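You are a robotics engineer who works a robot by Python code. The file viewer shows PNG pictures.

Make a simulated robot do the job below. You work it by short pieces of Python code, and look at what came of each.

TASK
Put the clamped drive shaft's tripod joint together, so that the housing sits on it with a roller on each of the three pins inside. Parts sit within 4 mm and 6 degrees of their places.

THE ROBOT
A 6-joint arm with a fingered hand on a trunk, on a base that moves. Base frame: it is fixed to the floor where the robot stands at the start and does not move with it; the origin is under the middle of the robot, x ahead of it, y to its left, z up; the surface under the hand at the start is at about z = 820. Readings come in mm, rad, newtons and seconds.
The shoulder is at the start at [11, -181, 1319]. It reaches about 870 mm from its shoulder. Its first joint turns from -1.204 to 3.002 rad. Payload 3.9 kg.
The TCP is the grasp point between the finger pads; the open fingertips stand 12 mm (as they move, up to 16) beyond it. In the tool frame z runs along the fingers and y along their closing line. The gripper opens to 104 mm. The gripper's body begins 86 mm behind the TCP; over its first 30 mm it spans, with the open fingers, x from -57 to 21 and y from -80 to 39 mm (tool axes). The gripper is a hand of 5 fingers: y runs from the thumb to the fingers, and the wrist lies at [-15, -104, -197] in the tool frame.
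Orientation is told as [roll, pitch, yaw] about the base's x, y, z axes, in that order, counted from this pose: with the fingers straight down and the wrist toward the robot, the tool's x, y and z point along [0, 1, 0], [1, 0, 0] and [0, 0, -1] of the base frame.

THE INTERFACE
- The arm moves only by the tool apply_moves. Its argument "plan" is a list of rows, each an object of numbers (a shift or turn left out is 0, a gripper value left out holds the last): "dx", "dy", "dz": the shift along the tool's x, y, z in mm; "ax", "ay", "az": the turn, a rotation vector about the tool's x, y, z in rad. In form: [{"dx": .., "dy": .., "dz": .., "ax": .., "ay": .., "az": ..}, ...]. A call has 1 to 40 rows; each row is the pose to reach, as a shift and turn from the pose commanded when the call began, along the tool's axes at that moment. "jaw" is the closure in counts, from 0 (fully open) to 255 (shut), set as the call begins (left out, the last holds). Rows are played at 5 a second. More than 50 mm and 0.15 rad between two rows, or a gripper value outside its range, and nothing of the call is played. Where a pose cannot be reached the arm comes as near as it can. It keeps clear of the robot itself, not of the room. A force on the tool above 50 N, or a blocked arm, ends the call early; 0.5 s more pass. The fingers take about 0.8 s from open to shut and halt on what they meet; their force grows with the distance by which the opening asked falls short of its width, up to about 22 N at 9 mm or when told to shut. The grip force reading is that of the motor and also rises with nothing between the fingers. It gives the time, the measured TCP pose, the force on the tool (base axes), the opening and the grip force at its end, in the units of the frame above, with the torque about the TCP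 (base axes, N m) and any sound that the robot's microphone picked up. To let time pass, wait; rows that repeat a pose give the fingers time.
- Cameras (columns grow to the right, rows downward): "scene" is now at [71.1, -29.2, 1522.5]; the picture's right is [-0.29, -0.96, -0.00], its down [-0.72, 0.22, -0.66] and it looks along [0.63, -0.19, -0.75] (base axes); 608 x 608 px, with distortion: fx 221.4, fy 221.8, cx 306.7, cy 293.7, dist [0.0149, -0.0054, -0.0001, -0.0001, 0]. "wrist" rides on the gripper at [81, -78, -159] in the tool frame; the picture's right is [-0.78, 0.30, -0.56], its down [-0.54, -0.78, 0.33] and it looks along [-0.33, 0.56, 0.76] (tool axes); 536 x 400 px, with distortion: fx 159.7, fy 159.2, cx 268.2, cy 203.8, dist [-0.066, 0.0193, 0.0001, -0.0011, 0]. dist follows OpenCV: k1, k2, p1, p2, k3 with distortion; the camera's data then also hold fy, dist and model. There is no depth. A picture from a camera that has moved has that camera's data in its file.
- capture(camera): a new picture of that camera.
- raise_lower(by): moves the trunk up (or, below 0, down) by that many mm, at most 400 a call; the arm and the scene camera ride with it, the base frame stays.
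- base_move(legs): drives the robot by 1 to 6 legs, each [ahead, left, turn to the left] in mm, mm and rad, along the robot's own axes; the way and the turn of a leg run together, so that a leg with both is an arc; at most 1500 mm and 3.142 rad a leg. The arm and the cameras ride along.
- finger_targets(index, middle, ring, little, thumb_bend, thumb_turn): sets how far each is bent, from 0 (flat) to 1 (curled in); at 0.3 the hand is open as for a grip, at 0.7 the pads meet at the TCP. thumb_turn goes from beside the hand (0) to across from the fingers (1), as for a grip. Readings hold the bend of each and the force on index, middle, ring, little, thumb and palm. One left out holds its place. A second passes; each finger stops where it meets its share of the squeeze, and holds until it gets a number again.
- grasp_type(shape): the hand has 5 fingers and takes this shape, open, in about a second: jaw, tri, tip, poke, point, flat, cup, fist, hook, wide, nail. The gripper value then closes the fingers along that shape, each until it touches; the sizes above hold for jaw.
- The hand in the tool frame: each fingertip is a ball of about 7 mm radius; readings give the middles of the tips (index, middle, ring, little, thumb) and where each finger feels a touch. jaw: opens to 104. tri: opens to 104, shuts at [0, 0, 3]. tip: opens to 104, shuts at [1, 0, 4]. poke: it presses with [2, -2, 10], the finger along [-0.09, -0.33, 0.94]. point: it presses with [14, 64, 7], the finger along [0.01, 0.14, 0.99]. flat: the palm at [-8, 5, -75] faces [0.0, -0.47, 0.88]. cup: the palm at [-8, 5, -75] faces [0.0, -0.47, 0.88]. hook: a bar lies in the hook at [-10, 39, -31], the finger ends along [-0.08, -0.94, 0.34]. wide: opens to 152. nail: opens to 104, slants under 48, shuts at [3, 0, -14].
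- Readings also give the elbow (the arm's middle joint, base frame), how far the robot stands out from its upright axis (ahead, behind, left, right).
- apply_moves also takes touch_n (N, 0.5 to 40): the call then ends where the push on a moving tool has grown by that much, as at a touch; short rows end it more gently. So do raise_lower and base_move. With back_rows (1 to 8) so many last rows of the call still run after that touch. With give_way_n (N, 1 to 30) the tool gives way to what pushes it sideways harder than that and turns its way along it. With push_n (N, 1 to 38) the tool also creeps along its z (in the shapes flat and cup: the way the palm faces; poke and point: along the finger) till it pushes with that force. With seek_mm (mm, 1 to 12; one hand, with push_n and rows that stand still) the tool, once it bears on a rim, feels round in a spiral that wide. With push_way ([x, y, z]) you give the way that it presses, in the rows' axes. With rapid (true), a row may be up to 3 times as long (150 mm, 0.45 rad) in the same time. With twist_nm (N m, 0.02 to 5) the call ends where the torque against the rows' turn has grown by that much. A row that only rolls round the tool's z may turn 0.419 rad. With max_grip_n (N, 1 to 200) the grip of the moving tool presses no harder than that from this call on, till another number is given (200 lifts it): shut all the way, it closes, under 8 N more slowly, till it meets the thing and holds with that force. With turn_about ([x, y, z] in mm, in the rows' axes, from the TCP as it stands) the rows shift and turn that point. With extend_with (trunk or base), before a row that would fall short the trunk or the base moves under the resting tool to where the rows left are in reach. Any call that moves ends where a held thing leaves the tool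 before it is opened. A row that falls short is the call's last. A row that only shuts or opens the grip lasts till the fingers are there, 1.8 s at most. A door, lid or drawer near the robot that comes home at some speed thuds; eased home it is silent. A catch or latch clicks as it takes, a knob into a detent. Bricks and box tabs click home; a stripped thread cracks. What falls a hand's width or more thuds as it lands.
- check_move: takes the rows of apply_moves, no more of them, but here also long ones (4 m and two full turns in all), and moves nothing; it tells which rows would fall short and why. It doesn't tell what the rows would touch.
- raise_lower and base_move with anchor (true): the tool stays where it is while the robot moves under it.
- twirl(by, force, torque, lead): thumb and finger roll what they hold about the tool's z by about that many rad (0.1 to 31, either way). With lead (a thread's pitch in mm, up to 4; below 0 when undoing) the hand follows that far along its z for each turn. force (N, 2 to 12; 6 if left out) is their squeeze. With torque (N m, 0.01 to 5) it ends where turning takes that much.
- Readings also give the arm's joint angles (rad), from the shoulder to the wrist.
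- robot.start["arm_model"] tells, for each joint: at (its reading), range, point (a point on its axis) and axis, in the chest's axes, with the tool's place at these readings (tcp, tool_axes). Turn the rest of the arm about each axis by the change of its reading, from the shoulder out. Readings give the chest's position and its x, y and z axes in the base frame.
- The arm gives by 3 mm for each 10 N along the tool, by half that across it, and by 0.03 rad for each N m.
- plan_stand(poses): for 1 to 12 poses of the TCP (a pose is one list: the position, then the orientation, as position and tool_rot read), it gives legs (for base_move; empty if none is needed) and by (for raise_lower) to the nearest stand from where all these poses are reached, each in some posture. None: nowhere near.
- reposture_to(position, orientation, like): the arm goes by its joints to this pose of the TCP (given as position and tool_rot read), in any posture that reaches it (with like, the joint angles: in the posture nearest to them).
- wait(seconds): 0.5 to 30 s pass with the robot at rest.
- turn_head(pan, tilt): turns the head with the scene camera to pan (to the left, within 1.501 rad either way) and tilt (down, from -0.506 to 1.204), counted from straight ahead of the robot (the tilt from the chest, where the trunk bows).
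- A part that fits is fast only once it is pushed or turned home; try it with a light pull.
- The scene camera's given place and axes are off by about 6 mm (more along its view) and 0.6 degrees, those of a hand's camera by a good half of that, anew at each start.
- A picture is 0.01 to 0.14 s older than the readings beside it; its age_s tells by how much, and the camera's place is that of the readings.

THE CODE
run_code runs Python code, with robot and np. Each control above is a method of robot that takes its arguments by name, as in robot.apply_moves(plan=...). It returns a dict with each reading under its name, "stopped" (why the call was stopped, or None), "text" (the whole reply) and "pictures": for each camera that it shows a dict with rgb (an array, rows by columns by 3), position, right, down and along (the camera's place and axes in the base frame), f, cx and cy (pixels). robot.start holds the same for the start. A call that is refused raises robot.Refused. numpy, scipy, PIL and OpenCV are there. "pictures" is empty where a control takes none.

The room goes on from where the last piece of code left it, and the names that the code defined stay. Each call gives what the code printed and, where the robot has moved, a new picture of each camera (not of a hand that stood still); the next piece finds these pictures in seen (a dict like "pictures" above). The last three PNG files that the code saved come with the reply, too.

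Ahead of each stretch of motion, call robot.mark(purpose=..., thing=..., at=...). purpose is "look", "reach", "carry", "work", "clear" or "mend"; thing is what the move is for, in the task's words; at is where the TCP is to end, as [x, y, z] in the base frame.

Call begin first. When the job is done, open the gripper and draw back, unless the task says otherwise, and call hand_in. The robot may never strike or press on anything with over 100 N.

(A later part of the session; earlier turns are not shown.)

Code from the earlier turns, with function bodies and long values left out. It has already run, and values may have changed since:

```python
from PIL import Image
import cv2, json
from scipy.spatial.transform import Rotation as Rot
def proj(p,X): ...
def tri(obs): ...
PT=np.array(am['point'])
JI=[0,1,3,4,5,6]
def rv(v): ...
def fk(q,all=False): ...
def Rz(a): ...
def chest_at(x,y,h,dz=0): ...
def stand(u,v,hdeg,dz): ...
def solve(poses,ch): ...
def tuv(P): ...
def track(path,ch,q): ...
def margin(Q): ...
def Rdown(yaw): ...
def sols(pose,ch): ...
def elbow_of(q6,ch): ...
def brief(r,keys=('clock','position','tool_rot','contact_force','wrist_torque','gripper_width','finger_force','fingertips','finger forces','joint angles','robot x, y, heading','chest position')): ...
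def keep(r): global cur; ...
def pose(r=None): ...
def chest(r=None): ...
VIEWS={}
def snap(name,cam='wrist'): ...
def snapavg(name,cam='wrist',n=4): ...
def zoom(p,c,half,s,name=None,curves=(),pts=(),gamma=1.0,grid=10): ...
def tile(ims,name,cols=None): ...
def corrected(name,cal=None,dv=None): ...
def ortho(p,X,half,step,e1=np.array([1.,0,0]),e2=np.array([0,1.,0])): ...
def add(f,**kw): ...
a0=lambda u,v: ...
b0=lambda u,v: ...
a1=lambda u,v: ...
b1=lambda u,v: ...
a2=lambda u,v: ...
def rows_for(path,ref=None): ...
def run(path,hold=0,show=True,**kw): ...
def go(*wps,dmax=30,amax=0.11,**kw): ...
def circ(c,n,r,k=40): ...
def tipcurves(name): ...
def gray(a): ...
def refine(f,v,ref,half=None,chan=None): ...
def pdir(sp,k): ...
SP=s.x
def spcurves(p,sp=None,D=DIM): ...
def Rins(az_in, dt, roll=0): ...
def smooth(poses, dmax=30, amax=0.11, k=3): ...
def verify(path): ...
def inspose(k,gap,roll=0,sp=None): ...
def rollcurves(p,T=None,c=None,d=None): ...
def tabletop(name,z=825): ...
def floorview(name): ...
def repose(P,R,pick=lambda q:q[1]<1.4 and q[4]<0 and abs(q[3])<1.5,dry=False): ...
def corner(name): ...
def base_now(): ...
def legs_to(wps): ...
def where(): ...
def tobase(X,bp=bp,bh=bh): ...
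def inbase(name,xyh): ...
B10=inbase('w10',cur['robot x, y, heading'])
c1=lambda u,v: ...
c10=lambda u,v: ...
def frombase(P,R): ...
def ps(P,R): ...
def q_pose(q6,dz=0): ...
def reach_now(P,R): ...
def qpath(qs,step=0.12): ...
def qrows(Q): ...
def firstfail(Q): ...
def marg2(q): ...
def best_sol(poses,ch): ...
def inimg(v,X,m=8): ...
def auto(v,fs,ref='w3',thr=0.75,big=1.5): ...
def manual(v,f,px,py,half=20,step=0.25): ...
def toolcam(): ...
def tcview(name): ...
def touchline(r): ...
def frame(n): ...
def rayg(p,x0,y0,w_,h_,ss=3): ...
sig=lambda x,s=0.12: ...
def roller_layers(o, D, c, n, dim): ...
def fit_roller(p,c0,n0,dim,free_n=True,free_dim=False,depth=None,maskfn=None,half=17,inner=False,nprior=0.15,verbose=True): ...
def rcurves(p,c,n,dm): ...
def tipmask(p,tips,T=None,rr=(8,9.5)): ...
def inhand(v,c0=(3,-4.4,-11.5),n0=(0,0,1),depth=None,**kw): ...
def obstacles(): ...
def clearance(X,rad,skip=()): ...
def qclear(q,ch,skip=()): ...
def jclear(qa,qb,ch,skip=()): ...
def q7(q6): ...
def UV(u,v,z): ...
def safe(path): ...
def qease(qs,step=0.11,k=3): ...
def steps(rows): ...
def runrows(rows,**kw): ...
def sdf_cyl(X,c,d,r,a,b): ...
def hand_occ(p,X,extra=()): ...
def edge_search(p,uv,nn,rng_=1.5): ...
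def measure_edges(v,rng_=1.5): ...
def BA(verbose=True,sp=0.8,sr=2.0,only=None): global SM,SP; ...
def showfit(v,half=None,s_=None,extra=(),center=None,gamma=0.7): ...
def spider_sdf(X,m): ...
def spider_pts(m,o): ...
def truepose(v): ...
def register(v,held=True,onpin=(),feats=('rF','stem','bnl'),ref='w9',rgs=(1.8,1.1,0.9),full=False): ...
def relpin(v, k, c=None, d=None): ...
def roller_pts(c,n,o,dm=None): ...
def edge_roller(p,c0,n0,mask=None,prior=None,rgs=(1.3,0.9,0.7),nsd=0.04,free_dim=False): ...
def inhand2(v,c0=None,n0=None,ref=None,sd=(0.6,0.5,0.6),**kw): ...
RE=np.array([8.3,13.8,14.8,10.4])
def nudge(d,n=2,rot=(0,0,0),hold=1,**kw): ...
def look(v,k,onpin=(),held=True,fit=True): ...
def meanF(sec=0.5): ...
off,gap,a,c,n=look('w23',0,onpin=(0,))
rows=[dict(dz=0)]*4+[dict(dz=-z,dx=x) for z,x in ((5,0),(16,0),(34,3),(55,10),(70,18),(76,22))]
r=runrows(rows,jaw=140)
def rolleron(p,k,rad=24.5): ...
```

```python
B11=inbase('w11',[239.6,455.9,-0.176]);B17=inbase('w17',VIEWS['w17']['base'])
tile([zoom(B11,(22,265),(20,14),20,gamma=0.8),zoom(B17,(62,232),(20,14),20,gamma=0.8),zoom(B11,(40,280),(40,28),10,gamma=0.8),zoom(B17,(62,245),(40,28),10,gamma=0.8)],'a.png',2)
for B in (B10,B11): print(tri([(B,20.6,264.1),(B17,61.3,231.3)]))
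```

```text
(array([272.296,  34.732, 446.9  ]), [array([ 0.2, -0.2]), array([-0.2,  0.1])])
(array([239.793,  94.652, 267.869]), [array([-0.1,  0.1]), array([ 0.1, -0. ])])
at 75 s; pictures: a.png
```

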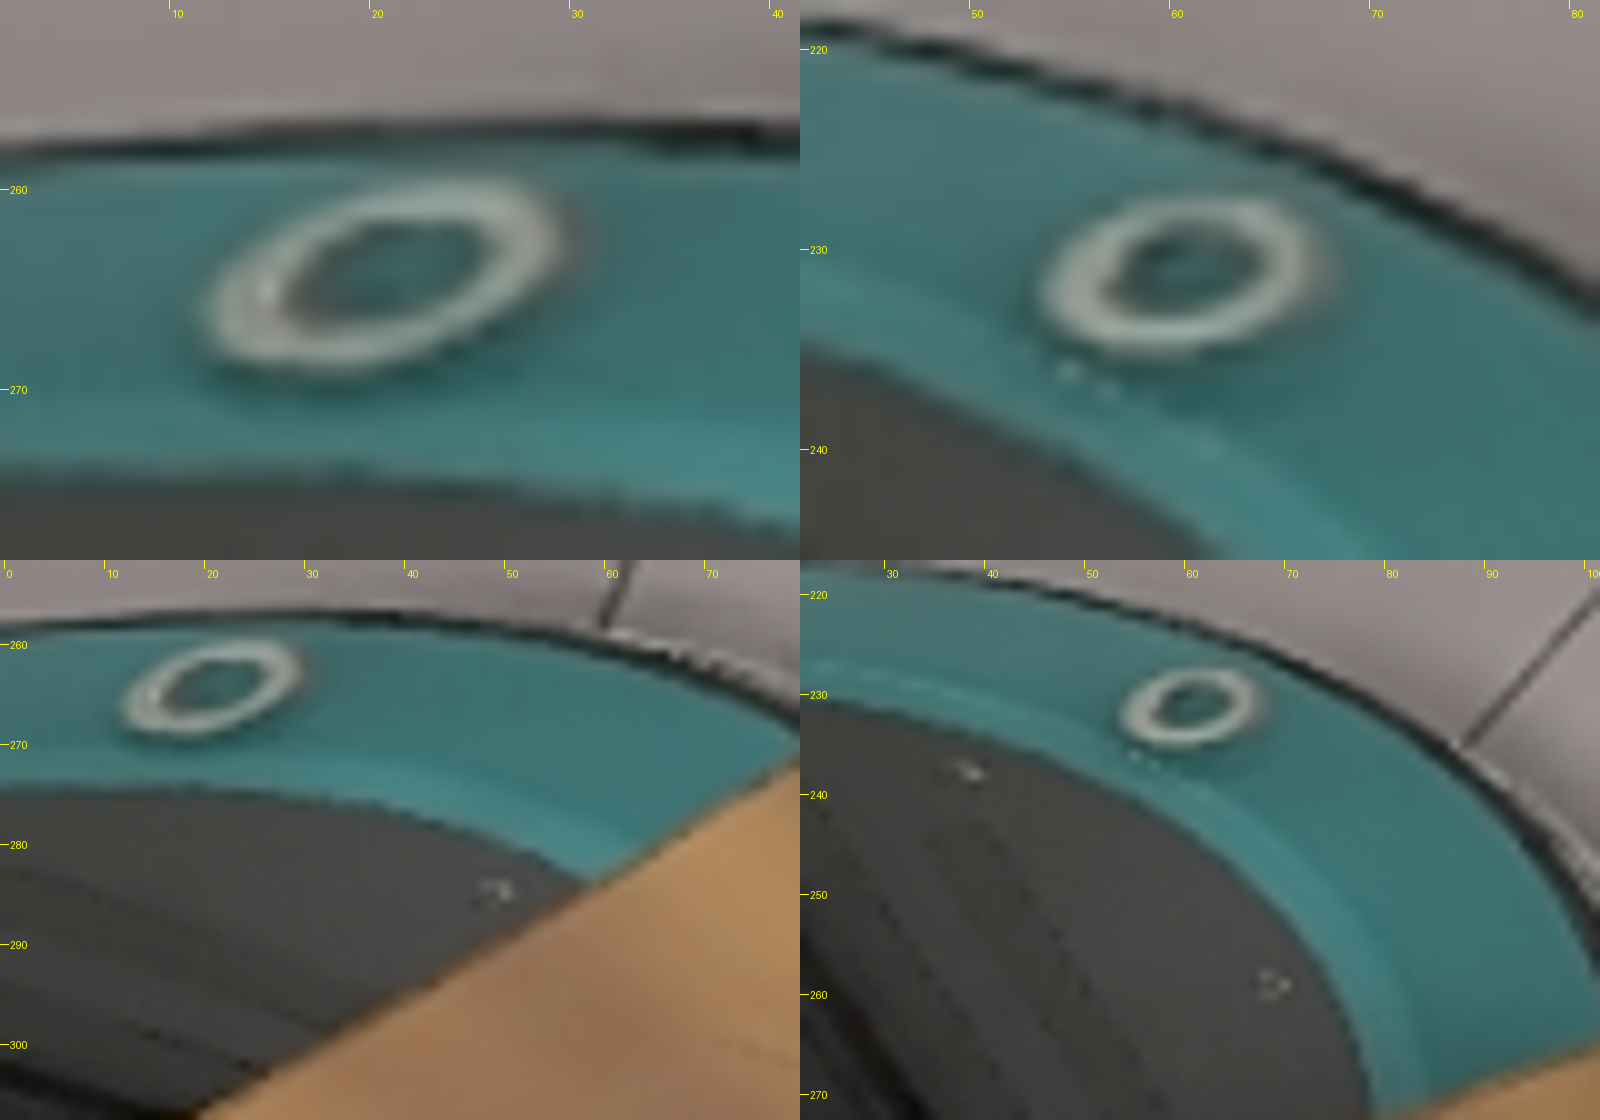

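```python
sds=np.array([[0.2,-0.1,0,0.6,c,d,e] for c,d,e in ((-2.2,1,1.7),(-2.3,1,0),(-2.6,1,1))])
def q1lim(a): return np.interp(a,[-0.2,0,0.1,0.2,0.3,0.4,0.5],[0.25,0.0,-0.075,-0.165,-0.17,-0.195,-0.225])
PIN=np.array([2.5,0,-12.])
for P_ in ([236,103,245],[236,80,245],[236,55,245],[236,30,245]):
  print(P_)
  for ty in (-0.9,-0.7,-0.5,-0.3,0,0.3,0.5,0.7,0.9):
    best=(-9,)
    for dz in (-420,-400,-380,-360,-340,-320):
        ch=chest_at(0,0,0,dz);yaws=list(range(20,190,10));Rs=[Rdown(y)@rv([0,ty,0]) for y in yaws]
        q,mg=solve([(np.array(P_)-R@PIN,R) for R in Rs],ch);sc=np.where((mg>-0.12)&(q[...,3]>0.3),q[...,1]-q1lim(q[...,0]),-9)
        i,j=np.unravel_index(sc.argmax(),sc.shape)
        if sc[i,j]>best[0]: best=(round(sc[i,j],3),dz,yaws[i],q[i,j][JI].round(2))
    print('  ',ty,*best)
```

```text
[236, 103, 245]
   -0.9 0.01 -420 170 [ 0.22 -0.16  0.48 -2.42  1.41 -0.46]
   -0.7 -0.007 -380 160 [ 0.26 -0.17  0.33 -2.44  1.16 -0.29]
   -0.5 -0.048 -380 160 [ 0.26 -0.22  0.42 -2.66  1.19 -0.02]
   -0.3 -0.062 -360 140 [ 0.25 -0.23  0.38 -2.64  1.    0.33]
   0 -0.073 -360 110 [ 0.22 -0.24  0.43 -2.64  0.91  0.94]
   0.3 -0.054 -380 90 [ 0.25 -0.22  0.43 -2.59  0.99  1.37]
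   0.5 -0.017 -380 70 [ 0.26 -0.18  0.33 -2.34  0.91  1.54]
   0.7 0.009 -400 60 [ 0.24 -0.16  0.34 -2.2   1.    1.68]
   0.9 0.03 -420 50 [ 0.21 -0.14  0.34 -2.01  1.07  1.78]
[236, 80, 245]
   -0.9 0.039 -420 170 [ 0.19 -0.12  0.55 -2.4   1.46 -0.46]
   -0.7 0.031 -360 150 [ 0.21 -0.13  0.3  -2.27  1.06 -0.33]
   -0.5 -0.001 -360 150 [ 0.22 -0.17  0.4  -2.51  1.09 -0.02]
   -0.3 -0.019 -340 130 [ 0.23 -0.19  0.32 -2.47  0.87  0.31]
   0 -0.034 -340 100 [ 0.19 -0.19  0.37 -2.47  0.78  0.91]
   0.3 -0.008 -360 80 [ 0.21 -0.17  0.41 -2.43  0.88  1.36]
   0.5 0.017 -380 70 [ 0.21 -0.15  0.42 -2.34  0.98  1.56]
   0.7 0.043 -400 60 [ 0.2  -0.12  0.42 -2.2   1.05  1.7 ]
   0.9 0.049 -420 50 [ 0.18 -0.1   0.4  -2.01  1.12  1.79]
[236, 55, 245]
   -0.9 0.093 -400 170 [ 0.28 -0.08  0.32 -2.36  1.39 -0.58]
   -0.7 0.049 -400 170 [ 0.2  -0.12  0.58 -2.55  1.43 -0.3 ]
   -0.5 0.038 -340 140 [ 0.2  -0.12  0.33 -2.33  0.96 -0.06]
   -0.3 0.001 -360 150 [ 0.25 -0.17  0.45 -2.7   1.16  0.22]
   0 0.007 -340 110 [ 0.25 -0.16  0.32 -2.53  0.88  0.81]
   0.3 0.027 -360 90 [ 0.29 -0.14  0.3  -2.48  0.96  1.24]
   0.5 0.038 -400 80 [ 0.2  -0.12  0.57 -2.47  1.18  1.56]
   0.7 0.072 -420 70 [ 0.21 -0.09  0.53 -2.33  1.25  1.72]
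   0.9 0.072 -420 50 [ 0.16 -0.06  0.45 -2.    1.16  1.8 ]
[236, 30, 245]
   -0.9 0.131 -400 170 [ 0.26 -0.04  0.38 -2.34  1.44 -0.58]
   -0.7 0.098 -380 170 [ 0.28 -0.07  0.37 -2.5   1.35 -0.4 ]
   -0.5 0.071 -360 160 [ 0.25 -0.1   0.4  -2.57  1.22 -0.13]
   -0.3 0.054 -340 140 [ 0.24 -0.11  0.37 -2.53  1.04  0.21]
   0 0.043 -340 110 [ 0.2  -0.12  0.43 -2.52  0.95  0.81]
   0.3 0.063 -360 90 [ 0.24 -0.1   0.4  -2.47  1.03  1.24]
   0.5 0.088 -380 80 [ 0.28 -0.08  0.36 -2.39  1.11  1.44]
   0.7 0.107 -420 70 [ 0.19 -0.05  0.57 -2.3   1.29  1.71]
   0.9 0.102 -420 50 [ 0.15 -0.02  0.47 -1.98  1.2   1.8 ]
at 75 s; pictures: none, as the robot has not moved
```

```python
TIP=np.array([14,64,7.])
def info(P,R,dz):
    q,mg=solve([(P,R)],chest_at(0,0,0,dz));j=mg[0].argmax();q=q[0,j];return (q[JI].round(2),round(q[1]-q1lim(q[0]),3)) if mg[0,j]>-0.3 else None
for dz in (-340,-380):
  for yaw in (100,120):
    for tx in (-0.15,-0.35):
        R=Rdown(yaw)@rv([tx,0,0])
        print(dz,yaw,tx,[info(np.array(T)-R@TIP,R,dz) for T in ([236,100,250],[240,25,250],[236,100,330])])
for dz in (-330,-350,-370):
  for yaw in (100,115,130):
    R=Rdown(yaw);print('pinch',dz,yaw,[info(np.array(T)-R@PIN,R,dz) for T in ([240,25,248],[245,0,248])])
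```

```text
-340 100 -0.15 [(array([ 0.25, -0.1 ,  0.32, -2.23,  0.95,  0.73]), np.float64(0.071)), (array([ 0.21,  0.02,  0.41, -2.18,  1.07,  0.7 ]), np.float64(0.188)), (array([-0.02, -0.11,  1.04, -2.42,  1.27,  1.09]), np.float64(-0.132))]
-340 100 -0.35 [None, None, (array([ 0.08, -0.06,  0.74, -2.16,  1.27,  0.87]), np.float64(0.002))]
-340 120 -0.15 [None, None, (array([ 0.21, -0.14,  0.76, -2.58,  1.41,  0.89]), np.float64(0.024))]
-340 120 -0.35 [None, None, None]
-380 100 -0.15 [(array([ 0.07, -0.1 ,  0.78, -2.37,  1.14,  0.97]), np.float64(-0.046)), (array([ 0.06,  0.03,  0.8 , -2.25,  1.22,  0.91]), np.float64(0.077)), (array([-0.08, -0.12,  1.25, -2.46,  1.39,  1.19]), np.float64(-0.215))]
-380 100 -0.35 [(array([ 0.27, -0.06,  0.28, -2.05,  1.12,  0.61]), np.float64(0.108)), (array([ 0.26,  0.06,  0.3 , -2.01,  1.23,  0.57]), np.float64(0.225)), (array([-0.01, -0.06,  1.01, -2.2 ,  1.37,  1.02]), np.float64(-0.072))]
-380 120 -0.15 [(array([ 0.39, -0.13,  0.3 , -2.5 ,  1.18,  0.72]), np.float64(0.063)), (array([ 0.32, -0.01,  0.46, -2.45,  1.32,  0.69]), np.float64(0.164)), (array([ 0.13, -0.16,  1.02, -2.6 ,  1.56,  0.98]), np.float64(-0.054))]
-380 120 -0.35 [None, None, (array([ 0.26, -0.1 ,  0.67, -2.39,  1.53,  0.82]), np.float64(0.066))]
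pinch -330 100 [(array([ 0.17, -0.11,  0.44, -2.41,  0.86,  0.86]), np.float64(0.025)), (array([ 0.16, -0.07,  0.46, -2.38,  0.9 ,  0.84]), np.float64(0.061))]
pinch -330 115 [None, (array([ 0.35, -0.08,  0.16, -2.47,  0.91,  0.64]), np.float64(0.102))]
pinch -330 130 [None, None]
pinch -350 100 [(array([ 0.07, -0.11,  0.68, -2.49,  0.98,  0.97]), np.float64(-0.059)), (array([ 0.07, -0.07,  0.69, -2.45,  1.01,  0.95]), np.float64(-0.015))]
pinch -350 115 [(array([ 0.18, -0.12,  0.54, -2.59,  1.07,  0.82]), np.float64(0.027)), (array([ 0.18, -0.08,  0.56, -2.56,  1.1 ,  0.8 ]), np.float64(0.065))]
pinch -350 130 [(array([ 0.34, -0.14,  0.3 , -2.71,  1.08,  0.65]), np.float64(0.04)), (array([ 0.31, -0.1 ,  0.36, -2.69,  1.14,  0.63]), np.float64(0.073))]
pinch -370 100 [(array([ 0.01, -0.11,  0.85, -2.53,  1.06,  1.04]), np.float64(-0.111)), (array([ 0.01, -0.07,  0.86, -2.49,  1.09,  1.03]), np.float64(-0.063))]
pinch -370 115 [(array([ 0.1 , -0.13,  0.75, -2.64,  1.18,  0.89]), np.float64(-0.051)), (array([ 0.1 , -0.08,  0.76, -2.6 ,  1.2 ,  0.87]), np.float64(-0.007))]
pinch -370 130 [(array([ 0.2 , -0.15,  0.62, -2.76,  1.25,  0.73]), np.float64(0.019)), (array([ 0.2 , -0.11,  0.64, -2.73,  1.29,  0.7 ]), np.float64(0.056))]
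at 75 s; pictures: none, as the robot has not moved
```

```python
robot.mark(purpose='mend',thing='roller',at=(stand(-720,80,-10,0)[0]*[1,1,0]+Rz(np.radians(-10))@[264,40,350]).round().tolist())
L=legs_to([(-720,80,-10)]);print(L)
r=keep(robot.base_move(legs=L));brief(r);where()
r=keep(robot.raise_lower(by=-260));brief(r)
R=Rdown(110)@rv([-0.15,0,0]);qh,mgn=info(np.array([236,100,250.])-R@TIP,R,-360);print(qh,mgn)
ch=chest();Q=qease([qh],0.15);print(len(Q),steps(qrows(Q)))
for q6 in Q[::3]:
    pp,R_,pts,_=fk(q7(q6),True);f=lambda X:np.r_[tuv(ch[0]+ch[1]@X),(ch[0]+ch[1]@X)[2]].round();print(q6.round(2),f(pp),f(pts[4]))
print(robot.check_move(plan=qrows(Q))['text'])
```

```text
[[-468.31461594051575, -305.4769159041545, 0.0014670748005669587]]
stopped: None | clock: 78.9 | position: [-20.8, -340.0, 992.2] | tool_rot: [1.582, 0.003, -1.892] | contact_force: [0.8, 0.0, 0.3] | wrist_torque: [0.0, 0.0, 0.03] | gripper_width: 48.0 | finger_force: 0.0 | fingertips: [[1.1, 30.5, -13.8], [-9.4, -3.8, -47.1], [-25.7, -7.0, -55.0], [-36.7, -8.6, -61.7], [1.1, -32.0, -14.1]] | finger forces: [0.0, 0.0, 0.0, 0.1, 0.1, 0.0] | joint angles: [-0.628, 0.988, 0.0, 2.04, 2.227, 1.222, 0.363] | robot x, y, heading: [-278.0, 231.0, -0.179] | chest position: [-309.6, 231.2, 1317.4]
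base u,v [-721.   74.] heading -10.3
stopped: None | clock: 82.8 | position: [-18.9, -339.1, 733.4] | tool_rot: [1.582, 0.006, -1.893] | contact_force: [0.2, 0.6, -0.8] | wrist_torque: [0.02, -0.02, -0.01] | gripper_width: 48.0 | finger_force: 0.2 | fingertips: [[1.1, 30.5, -13.8], [-9.4, -3.8, -47.1], [-25.7, -7.0, -55.0], [-36.7, -8.6, -61.7], [1.1, -32.0, -14.1]] | finger forces: [0.1, 0.0, 0.1, 0.0, 0.0, 0.0] | joint angles: [-0.693, 1.237, 0.0, 2.161, 2.262, 1.491, 0.595] | robot x, y, heading: [-277.6, 231.2, -0.179] | chest position: [-248.2, 224.7, 1052.7]
[ 0.31 -0.11  0.34 -2.38  1.08  0.75] 0.065
33 (np.float64(44.1), np.float64(0.136), 33)
[-0.68  1.22  2.14  2.21  1.49  0.6 ] [-289. -381.  743.] [-486. -281.  716.]
[-0.6   1.11  1.98  1.81  1.45  0.61] [-273. -394.  790.] [-462. -324.  695.]
[-0.5   0.98  1.81  1.36  1.41  0.62] [-274. -380.  816.] [-448. -363.  677.]
[-0.4   0.85  1.63  0.91  1.37  0.64] [-279. -340.  803.] [-444. -386.  659.]
[-0.3   0.72  1.46  0.47  1.33  0.66] [-283. -284.  751.] [-445. -387.  636.]
[-0.21  0.59  1.28  0.02  1.29  0.67] [-288. -219.  667.] [-444. -367.  606.]
[-0.11  0.45  1.1  -0.43  1.25  0.68] [-303. -148.  567.] [-440. -324.  570.]
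[-0.01  0.32  0.93 -0.88  1.21  0.7 ] [-338.  -70.  466.] [-434. -262.  530.]
[ 0.08  0.19  0.75 -1.33  1.17  0.71] [-394.    9.  382.] [-430. -181.  494.]
[ 0.18  0.06  0.57 -1.78  1.13  0.73] [-467.   83.  325.] [-432.  -86.  467.]
[ 0.28 -0.07  0.4  -2.23  1.09  0.74] [-544.  139.  298.] [-445.   14.  455.]
would fall short: row 28, 29, 30, 31, 32, 33 (row 28: the arm would meet the robot's body; short by 23.0 mm and 0.07 rad; no clear posture reaches the last pose from here; it does with the base -141.0 mm ahead and 141.0 to the left and the trunk moved by -150.0; with extend_with the robot looks for a place from which the rows are in reach)
fingertips at the last pose, as now bent (base frame): [[-111.0, 279.0, 312.0], [-89.0, 240.0, 333.0], [-72.0, 238.0, 337.0], [-58.0, 238.0, 340.0], [-104.0, 218.0, 297.0]]
at 83 s; pictures: scene, wrist
```

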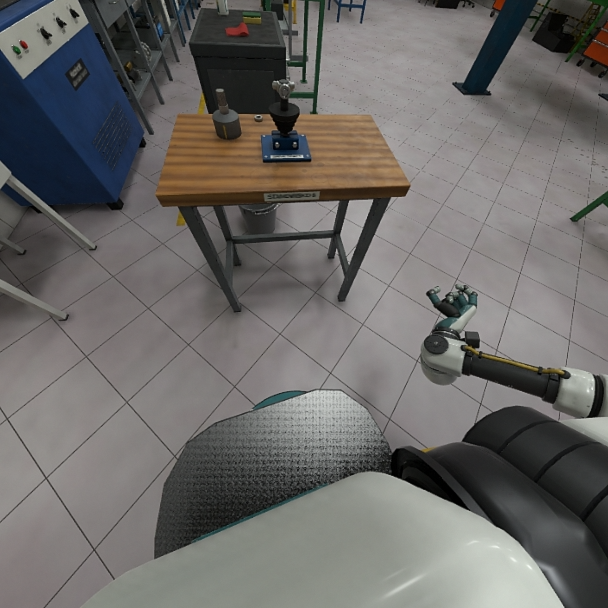

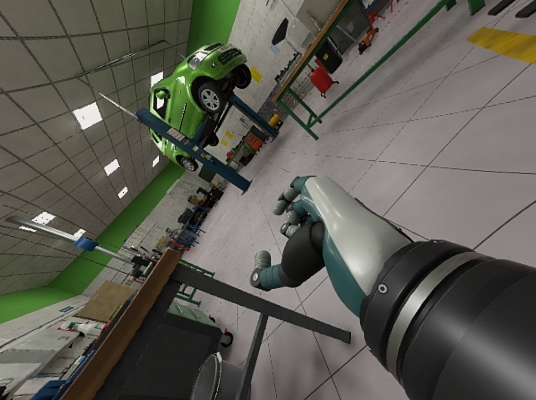

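```python
print(cur['text'])
def chest_b():
    c,Rch=chest();bp,bh=base_now();return Rz(bh).T@(c-np.r_[bp,0]),Rz(bh).T@Rch
cb=chest_b();print(cb[0],Rot.from_matrix(cb[1]).as_euler('xyz'),cb[0]+cb[1]@PT[1])
sds=np.array([[0.4,-0.1,0,0.6,c,d,e] for c,d,e in ((-2.2,1,1.7),(-2.3,1,0),(-2.6,1,1),(-1.5,0.6,0.5))]+[[0.4,-0.1,0,0.8,c,d,e] for c,d,e in ((0.8,-1,-1.5),(0.3,-1,-1),(0.5,-1,-2.5))])
def table_for(cb,targets,tys=(0,),yaws=range(30,170,10),off=PIN,tx=0):
  for P_ in targets:
    for ty in tys:
        Rs=[Rdown(y)@rv([tx,0,0])@rv([0,ty,0]) for y in yaws];q,mg=solve([(np.array(P_)-R@off,R) for R in Rs],cb)
        sc=np.where((mg>-0.25)&(q[...,3]>0.2),q[...,1]-q1lim(q[...,0]),-9);i,j=np.unravel_index(sc.argmax(),sc.shape)
        print('  ',P_,ty,round(sc[i,j],3),list(yaws)[i],q[i,j][JI].round(2))
for dz in (0,-50,-100,-150):
    f=(260-dz)/260;pitch=Rot.from_matrix(cb[1]).as_euler('xyz')[1]*f
    c2=(np.array([-30+(cb[0][0]+30)*f,cb[0][1],cb[0][2]+dz]),rv([0,pitch,0]));print(dz,c2[0],pitch)
    table_for(c2,[[236,100,250],[240,30,250]])
```

```text
clock: 82.8
position: [-18.9, -339.1, 733.4]
tool_rot: [1.582, 0.006, -1.893]
contact_force: [0.2, 0.6, -0.8]
wrist_torque: [0.02, -0.02, -0.01]
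gripper_width: 48.0
finger_force: 0.2
shape: nail
bend: [0.6, 0.93, 0.95, 0.96, 0.39, 1.0]
finger forces: [0.1, 0.0, 0.1, 0.0, 0.0, 0.0]
fingertips: [[1.1, 30.5, -13.8], [-9.4, -3.8, -47.1], [-25.7, -7.0, -55.0], [-36.7, -8.6, -61.7], [1.1, -32.0, -14.1]]
joint angles: [-0.693, 1.237, 0.0, 2.161, 2.262, 1.491, 0.595]
elbow: [-363.8, -253.3, 958.4]
trunk travel left (down, up): [-161.0, 296.0]
robot x, y, heading: [-277.6, 231.2, -0.179]
stands out: [358.0, 320.0, 291.0, 579.0]
chest position: [-248.2, 224.7, 1052.7]
chest axes: [[0.9585, -0.1744, -0.2255], [0.1798, 0.9837, 0.0038], [0.2212, -0.0442, 0.9742]]
head pan, tilt: [-0.298, 0.845]
[  30.088   -1.162 1052.7  ] [ 0.004  0.227 -0.001] [  68.631 -178.203 1044.776]
0 [  30.088   -1.162 1052.7  ] 0.2274807722847889
   [236, 100, 250] 0 -0.139 40 [ 0.26 -0.31  0.44  1.65 -0.13 -2.38]
   [240, 30, 250] 0 -0.067 80 [ 0.31 -0.24  0.53  0.73 -0.62 -2.  ]
-50 [  41.643   -1.162 1002.7  ] 0.2712270746472483
   [236, 100, 250] 0 -0.031 120 [ 0.43 -0.24  0.35 -2.69  0.87  0.76]
   [240, 30, 250] 0 0.052 140 [ 0.46 -0.16  0.42 -2.83  1.11  0.56]
-100 [ 53.198  -1.162 952.7  ] 0.31497337700970773
   [236, 100, 250] 0 -0.122 120 [ 0.19 -0.28  0.97 -2.84  1.19  0.9 ]
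   [240, 30, 250] 0 -0.004 130 [ 0.2  -0.17  1.04 -2.81  1.36  0.75]
-150 [ 64.753  -1.162 902.7  ] 0.35871967937216714
   [236, 100, 250] 0 -0.302 110 [ 0.03 -0.32  1.34 -2.85  1.29  1.04]
   [240, 30, 250] 0 -0.119 130 [ 0.11 -0.2   1.36 -2.86  1.54  0.8 ]
at 83 s; pictures: none, as the robot has not moved
```

```python
def bsol(P,R,cb=None,pick=lambda q:q[3]<-1 and q[4]>0):
    L=[q for q in sols((np.array(P,float),R),cb or chest_b()) if pick(q)];return L[0] if L else None
for P_ in ([320,-10,360],[310,0,340],[300,20,340]):
    qh=bsol(P_,Rdown(110));Q=qease([qh],0.15);print(P_,qh,steps(qrows(Q)),robot.check_move(plan=qrows(Q))['text'].split('\n')[0])
```

```text
[320, -10, 360] [0.27, -0.05, 0.95, -2.56, 1.29, 0.98] (np.float64(35.5), np.float64(0.133), 35) would fall short: row 31, 32, 33, 34, 35 (row 31: the arm would meet the robot's body; short by 21.0 mm and 5.62 rad; the last pose is in reach with the trunk moved by 50.0 mm; with extend_with the robot looks for a place from which the rows are in reach)
[310, 0, 340] [0.29, -0.06, 0.85, -2.56, 1.21, 0.94] (np.float64(36.2), np.float64(0.133), 35) would fall short: row 31, 32, 33, 34, 35 (row 31: the arm would meet the robot's body; short by 22.0 mm and 5.707 rad; no clear posture reaches the last pose from here; it does with the base 0.0 mm ahead and 100.0 to the left; with extend_with the robot looks for a place from which the rows are in reach)
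[300, 20, 340] [0.26, -0.1, 0.87, -2.6, 1.19, 0.96] (np.float64(36.7), np.float64(0.132), 35) would fall short: row 30, 31, 32, 33, 34, 35 (row 30: the arm would meet the robot's body; short by 19.0 mm and 0.07 rad; no clear posture reaches the last pose from here; it does with the base 0.0 mm ahead and 100.0 to the left and the trunk moved by -150.0; with extend_with the robot looks for a place from which the rows are in reach)
at 83 s; pictures: scene, wrist
```

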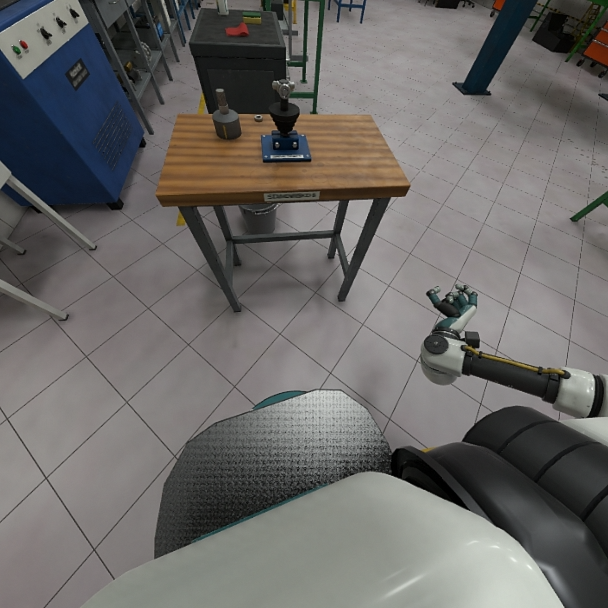

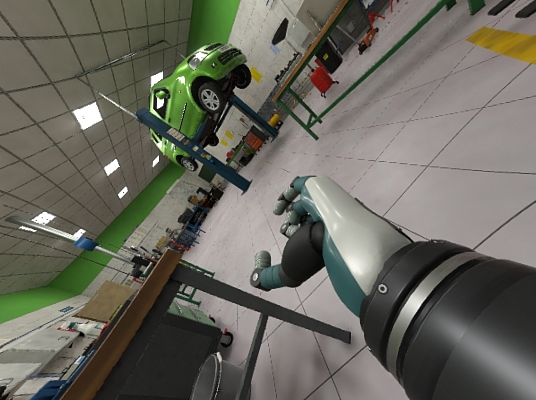

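```python
def probe(a,e,w,b0=0.3):
    Q=qpath([[a,b0,e,*w]],0.3);n0=len(Q);Q+=[np.array([a,b,e,*w]) for b in np.linspace(b0-0.03,-0.36,40-n0)]
    k,why=firstfail(Q);ql=Q[-1] if k is None else Q[max(k-1,0)]
    c,Rch=chest_b();p,R,pts,_=fk(q7(ql),True)
    print(a,e,'q1 min',round(ql[1],3),'' if k is None or k>=n0 else 'PREFIX',why[:40],'elbow',(c+Rch@pts[2]).round(),'wrist',(c+Rch@pts[4]).round(),'tcp',(c+Rch@p).round())
for a in (0.1,0.2,0.3,0.4,0.5,0.6,0.7):
    for e in (0.45,0.9): probe(a,e,[0.3,0.5,0.7])
for a in (0.3,0.4,0.5,0.6): probe(a,0.45,[-2.5,0.9,0.7])
```

```text
0.1 0.45 q1 min 0.093  the arm would meet the robot's body elbow [  56. -209.  714.] wrist [ 108. -294.  418.] tcp [ 263. -302.  257.]
0.1 0.9 q1 min 0.093  the arm would meet the robot's body elbow [  56. -209.  714.] wrist [ 234. -288.  470.] tcp [ 444. -287.  393.]
0.2 0.45 q1 min 0.093  the arm would meet the robot's body elbow [  89. -209.  715.] wrist [ 170. -295.  425.] tcp [ 341. -302.  281.]
0.2 0.9 q1 min 0.093  the arm would meet the robot's body elbow [  89. -209.  715.] wrist [ 291. -288.  489.] tcp [ 507. -287.  433.]
0.3 0.45 q1 min 0.093  the arm would meet the robot's body elbow [ 122. -209.  718.] wrist [ 231. -295.  438.] tcp [ 416. -302.  312.]
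0.3 0.9 q1 min 0.093  the arm would meet the robot's body elbow [ 122. -209.  718.] wrist [ 345. -288.  514.] tcp [ 566. -287.  480.]
0.4 0.45 q1 min 0.093  the arm would meet the robot's body elbow [ 155. -209.  725.] wrist [ 291. -295.  458.] tcp [ 487. -302.  350.]
0.4 0.9 q1 min 0.093  the arm would meet the robot's body elbow [ 155. -209.  725.] wrist [ 397. -289.  545.] tcp [ 620. -288.  533.]
0.5 0.45 q1 min 0.093  the arm would meet the robot's body elbow [ 186. -209.  736.] wrist [ 349. -295.  483.] tcp [ 554. -302.  395.]
0.5 0.9 q1 min 0.093  the arm would meet the robot's body elbow [ 186. -209.  736.] wrist [ 445. -289.  580.] tcp [ 668. -288.  590.]
0.6 0.45 q1 min -0.242  the arm would meet the robot's body elbow [214. -99. 756.] wrist [405. -86. 510.] tcp [616. -47. 449.]
0.6 0.9 q1 min -0.242  the arm would meet the robot's body elbow [214. -99. 756.] wrist [ 492. -102.  614.] tcp [712. -85. 650.]
0.7 0.45 q1 min -0.281  the arm would meet the robot's body elbow [240. -86. 775.] wrist [455. -62. 550.] tcp [671. -17. 511.]
0.7 0.9 q1 min -0.281  the arm would meet the robot's body elbow [240. -86. 775.] wrist [531. -80. 662.] tcp [746. -61. 720.]
0.3 0.45 q1 min 0.476 PREFIX joint 3 at its end (1 is at the shoulder elbow [  65. -330.  749.] wrist [ 278. -417.  549.] tcp [ 319. -317.  353.]
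0.4 0.45 q1 min 0.476 PREFIX joint 3 at its end (1 is at the shoulder elbow [  89. -330.  750.] wrist [ 317. -417.  568.] tcp [ 374. -317.  376.]
0.5 0.45 q1 min 0.476 PREFIX joint 3 at its end (1 is at the shoulder elbow [ 113. -330.  752.] wrist [ 355. -417.  589.] tcp [ 428. -317.  403.]
0.6 0.45 q1 min 0.476 PREFIX joint 3 at its end (1 is at the shoulder elbow [ 136. -330.  757.] wrist [ 391. -417.  614.] tcp [ 478. -317.  434.]
at 83 s; pictures: scene, wrist
```

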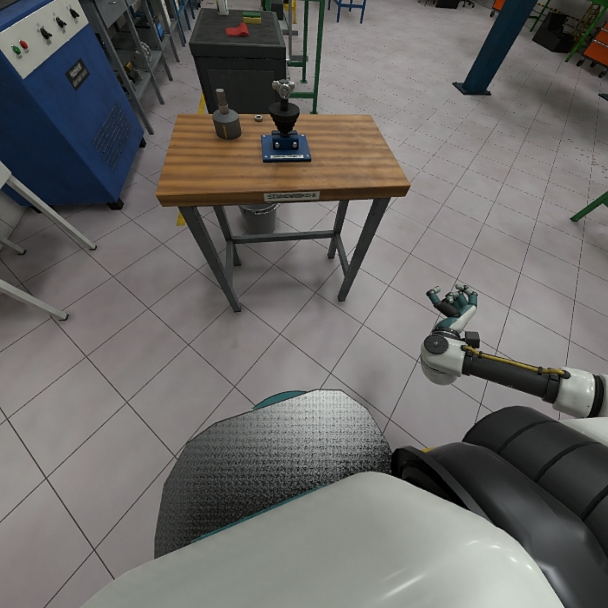

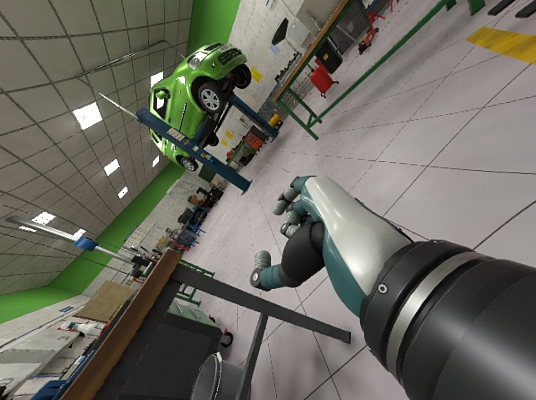

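```python
def bfk(q6,cb=None):
    c,Rch=cb or chest_b();p,R,pts,_=fk(q7(q6),True);return c+Rch@p,Rch@R,c+pts@Rch.T
for P_,yaw in (([300,-10,320],140),([320,0,330],130),([300,20,320],140),([280,-20,310],150),([330,10,340],140)):
    qh=bsol(P_,Rdown(yaw))
    if qh is None: print(P_,None);continue
    Q=qease([qh],0.15);print(P_,yaw,qh,bfk(qh)[2][2].round(),steps(qrows(Q)),robot.check_move(plan=qrows(Q))['text'].split('\n')[0][:120])
for a in (0.52,0.54,0.56,0.58): probe(a,0.45,[0.3,0.5,0.7])
```

```text
[300, -10, 320] 140 [0.51, -0.09, 0.48, -2.79, 1.28, 0.55] [ 189. -148.  737.] (np.float64(38.1), np.float64(0.142), 36) would fall short: row 30, 31, 32, 33, 34, 35, 36 (row 30: joint 3 at its end (1 is at the shoulder); short by 25.0 mm an
[320, 0, 330] 130 [0.5, -0.09, 0.53, -2.71, 1.26, 0.68] [ 186. -148.  735.] (np.float64(37.4), np.float64(0.138), 36) would fall short: row 31, 32, 33, 34, 35, 36 (row 31: joint 3 at its end (1 is at the shoulder); short by 23.0 mm and 5.
[300, 20, 320] 140 [0.57, -0.14, 0.36, -2.81, 1.2, 0.58] [ 207. -132.  746.] (np.float64(39.3), np.float64(0.142), 36) would fall short: row 30, 31, 32, 33, 34, 35, 36 (row 30: joint 3 at its end (1 is at the shoulder); short by 26.0 mm an
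[280, -20, 310] None
[330, 10, 340] 140 [0.6, -0.12, 0.42, -2.81, 1.29, 0.6] [ 216. -139.  750.] (np.float64(38.4), np.float64(0.143), 36) would fall short: row 30, 31, 32, 33, 34, 35, 36 (row 30: joint 3 at its end (1 is at the shoulder); short by 24.0 mm an
0.52 0.45 q1 min -0.143  the arm would meet the robot's body elbow [ 192. -131.  740.] wrist [ 363. -147.  479.] tcp [ 570. -122.  398.]
0.54 0.45 q1 min -0.242  the arm would meet the robot's body elbow [196. -99. 748.] wrist [372. -86. 491.] tcp [580. -47. 417.]
0.56 0.45 q1 min -0.242  the arm would meet the robot's body elbow [202. -99. 751.] wrist [383. -86. 497.] tcp [592. -47. 427.]
0.58 0.45 q1 min -0.242  the arm would meet the robot's body elbow [208. -99. 754.] wrist [394. -86. 503.] tcp [604. -47. 438.]
at 83 s; pictures: scene, wrist
```

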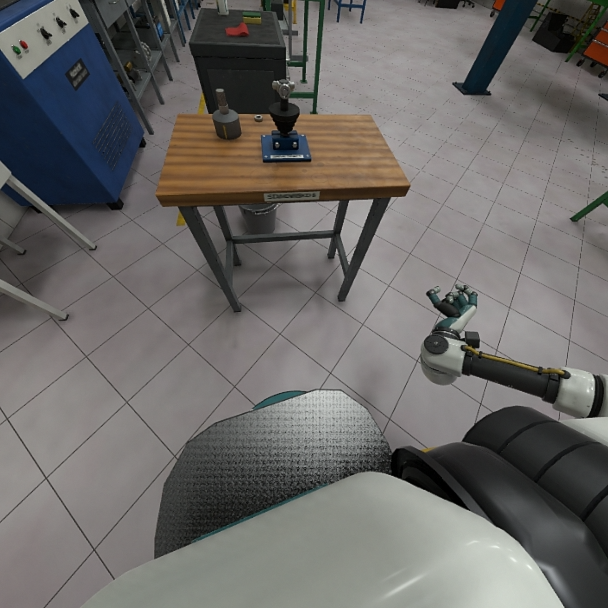

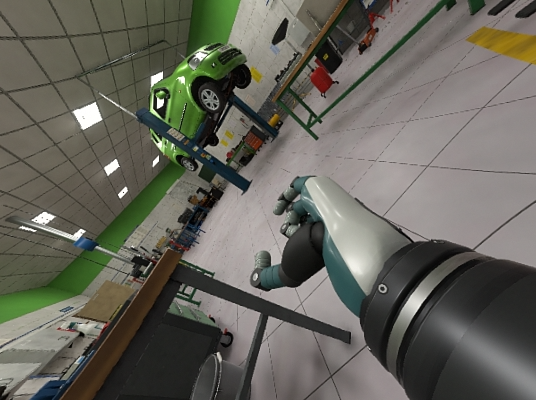

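```python
def qsm(qs,dmax=45,amax=0.14,k=3):
    # joint waypoints -> rows spaced by tool motion, eased
    D=np.array([np.array(cur['joint angles'])[JI]]+qpath(qs,0.01));F=[fk(q7(q)) for q in D]
    ds=[max(np.linalg.norm(b[0]-a[0])/dmax,np.linalg.norm(cv2.Rodrigues(b[1]@a[1].T)[0])/amax,np.abs(y-x).max()/0.22) for a,b,x,y in zip(F[:-1],F[1:],D[:-1],D[1:])]
    s=np.r_[0,np.cumsum(ds)];n=int(np.ceil(s[-1]));t=np.linspace(0,s[-1],n+1)[1:];Q=np.array([np.interp(t,s,D[:,i]) for i in range(6)]).T
    Y=np.r_[[D[0]]*(k-1),Q,[Q[-1]]*(k-1)];return [Y[i:i+k].mean(0) for i in range(len(Y)-k+1)]
for P_,yaw in (([320,15,335],135),([330,10,340],140)):
    qh=bsol(P_,Rdown(yaw));mid=[0.62,0.25,0.7,-2.0,1.25,0.6]
    Q=qsm([mid,qh]);print(P_,yaw,qh,steps(qrows(Q)))
    if len(Q)<=40: print(robot.check_move(plan=qrows(Q))['text'].split('\n')[0][:200])
    print([np.r_[tuv(chest()[0]+chest()[1]@fk(q7(q))[0]),bfk(q)[0][2]].round().tolist() for q in Q[::4]])
```

```text
[320, 15, 335] 135 [0.53, -0.12, 0.5, -2.77, 1.27, 0.65] (np.float64(43.8), np.float64(0.136), 35)
would fall short: row 26 (row 26: joint 3 at its end (1 is at the shoulder); short by 25.0 mm and 5.376 rad; another posture of the arm reaches the last pose; with extend_with the robot looks for a pl
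[[-287.0, -380.0, 744.0], [-254.0, -382.0, 828.0], [-249.0, -341.0, 882.0], [-243.0, -264.0, 864.0], [-212.0, -173.0, 772.0], [-175.0, -89.0, 637.0], [-161.0, -23.0, 510.0], [-225.0, 41.0, 414.0], [-366.0, 118.0, 345.0]]
[330, 10, 340] 140 [0.6, -0.12, 0.42, -2.81, 1.29, 0.6] (np.float64(44.8), np.float64(0.139), 34)
would fall short: row 26 (row 26: joint 3 at its end (1 is at the shoulder); short by 27.0 mm and 5.428 rad; another posture of the arm reaches the last pose; with extend_with the robot looks for a pl
[[-287.0, -380.0, 744.0], [-253.0, -382.0, 830.0], [-249.0, -339.0, 883.0], [-241.0, -258.0, 860.0], [-209.0, -165.0, 761.0], [-172.0, -81.0, 621.0], [-161.0, -17.0, 497.0], [-244.0, 55.0, 399.0], [-379.0, 126.0, 343.0]]
at 83 s; pictures: scene, wrist
```

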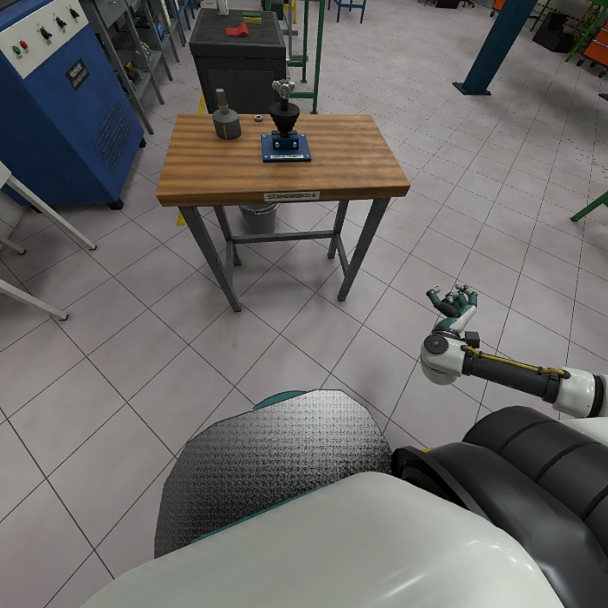

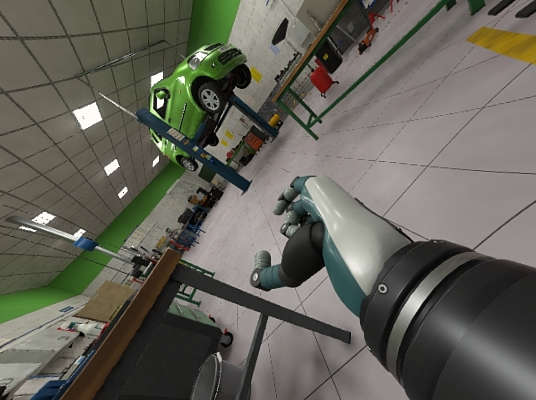

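```python
def rows_for(path,ref=None):
    p0,R0=ref or pose();rows=[];last=np.zeros(3)
    for p,R in path:
        d=R0.T@(np.array(p)-p0);a=Rot.from_matrix(R0.T@R).as_rotvec();n=np.linalg.norm(a)
        if n>1:
            b=a*(1-2*np.pi/n)
            if np.linalg.norm(b-last)<np.linalg.norm(a-last): a=b
        last=a;rows.append(dict(dx=float(d[0]),dy=float(d[1]),dz=float(d[2]),ax=float(a[0]),ay=float(a[1]),az=float(a[2])))
    return rows
qh=bsol([325,10,345],Rdown(138));print(qh);mid=[0.6,0.2,0.7,-2.0,1.25,0.6]
Q=qsm([mid,qh],amax=0.13);rows=qrows(Q)
X=np.array([[r_[k] for k in ('ax','ay','az')] for r_ in rows]);dr=np.linalg.norm(np.diff(X,axis=0),axis=1);print(len(rows),dr.max())
print(robot.check_move(plan=rows)['text'])
h=17
r=runrows(rows[:h]) if dr.max()>0.15 else None
if r is None: r=runrows(rows)
else: r=runrows(qrows(Q[h:]))
snapavg('w26');VIEWS['w26']['base']=cur['robot x, y, heading']
Image.fromarray(VIEWS['w26']['rgb']).resize((1608,1200),Image.BICUBIC).save('c.png')
print(tobase(pose()[0],*base_now()))
```

```text
[0.52, -0.12, 0.56, -2.81, 1.35, 0.64]
35 0.18904346488228005
every row is in reach
fingertips at the last pose, as now bent (base frame): [[19.0, 201.0, 354.0], [49.0, 180.0, 387.0], [63.0, 187.0, 395.0], [73.0, 194.0, 402.0], [57.0, 151.0, 354.0]]
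(np.float64(36.5), np.float64(0.13), 17)
stopped: None | clock: 86.6 | position: [113.7, -174.7, 773.5] | tool_rot: [-1.4, -1.279, 1.888] | contact_force: [0.0, 0.0, 0.3] | wrist_torque: [-0.04, -0.04, -0.02] | gripper_width: 48.0 | finger_force: 0.1 | fingertips: [[1.1, 30.5, -13.8], [-9.4, -3.8, -47.1], [-25.7, -7.0, -55.0], [-36.7, -8.6, -61.7], [1.1, -32.0, -14.1]] | finger forces: [0.0, 0.1, 0.0, 0.0, 0.0, 0.0] | joint angles: [0.031, 0.656, 0.0, 1.339, -0.131, 1.356, 0.599] | robot x, y, heading: [-277.6, 231.1, -0.179] | chest position: [-246.5, 223.8, 1052.3]
['gripper_width: 48.0', 'finger_force: 0.1', 'finger forces: [0.0, 0.1, 0.0, 0.0, 0.0, 0.0]', 'fingertips: [[1.1, 30.5, -13.8], [-9.4, -3.8, -47.1], [-25.7, -7.0, -55.0], [-36.7, -8.6, -61.7], [1.1, -32.0, -14.1]]']
(np.float64(45.1), np.float64(0.13), 18)
Traceback (most recent call last):
  File "code72", line 18, in <module>
    else: r=runrows(qrows(Q[h:]))
            ~~~~~~~^^^^^^^^^^^^^^
  File "code52", line 10, in runrows
    if not t.startswith('every row'): raise RuntimeError(t)
                                      ^^^^^^^^^^^^^^^^^^^^^
RuntimeError: would fall short: row 17, 18 (row 17: the arm would meet the robot's body; short by 11.0 mm and 0.035 rad; another posture of the arm reaches the last pose; with extend_with the robot looks for a place from which the rows are in reach)
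fingertips at the last pose, as now bent (base frame): [[21.0, 202.0, 357.0], [51.0, 181.0, 390.0], [65.0, 188.0, 398.0], [76.0, 195.0, 404.0], [60.0, 153.0, 357.0]]
at 87 s; pictures: scene, wrist
```

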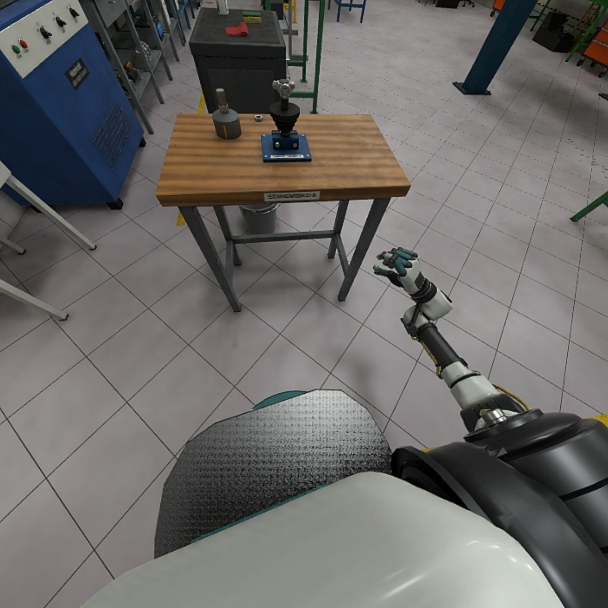

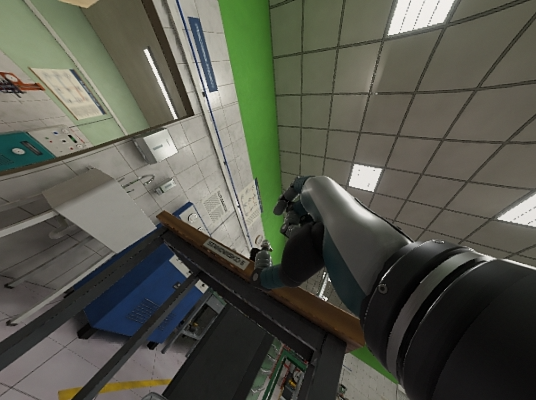

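```python
qh=[0.58,-0.12,0.42,-2.7,1.22,0.62];print(bfk(qh)[0],bfk(qh)[1][:,2])
r=runrows(qrows(qsm([[0.62,0.2,0.7,-2.0,1.25,0.6],qh],amax=0.13)))
snapavg('w26');VIEWS['w26']['base']=cur['robot x, y, heading']
Image.fromarray(VIEWS['w26']['rgb']).resize((1608,1200),Image.BICUBIC).save('c.png')
print(tobase(pose()[0],*base_now()))
```

```text
[341.481  24.983 338.774] [ 0.029  0.047 -0.998]
(np.float64(42.6), np.float64(0.123), 20)
stopped: None | clock: 91.6 | position: [62.1, 192.0, 339.1] | tool_rot: [-0.057, -0.018, 2.136] | contact_force: [0.0, -1.2, -1.2] | wrist_torque: [0.0, 0.02, -0.01] | gripper_width: 48.0 | finger_force: 0.0 | fingertips: [[1.1, 30.5, -13.8], [-9.4, -3.8, -47.1], [-25.7, -7.0, -55.0], [-36.7, -8.6, -61.7], [1.1, -32.0, -14.1]] | finger forces: [0.1, 0.1, 0.0, 0.0, 0.0, 0.1] | joint angles: [0.552, -0.119, 0.0, 0.487, -2.7, 1.251, 0.632] | robot x, y, heading: [-277.6, 231.1, -0.179] | chest position: [-246.5, 224.8, 1051.9]
['gripper_width: 48.0', 'finger_force: 0.0', 'finger forces: [0.1, 0.1, 0.0, 0.0, 0.0, 0.1]', 'fingertips: [[1.1, 30.5, -13.8], [-9.4, -3.8, -47.1], [-25.7, -7.0, -55.0], [-36.7, -8.6, -61.7], [1.1, -32.0, -14.1]]']
[341.234  22.007 339.1  ]
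at 92 s; pictures: scene, wrist, c.png
```

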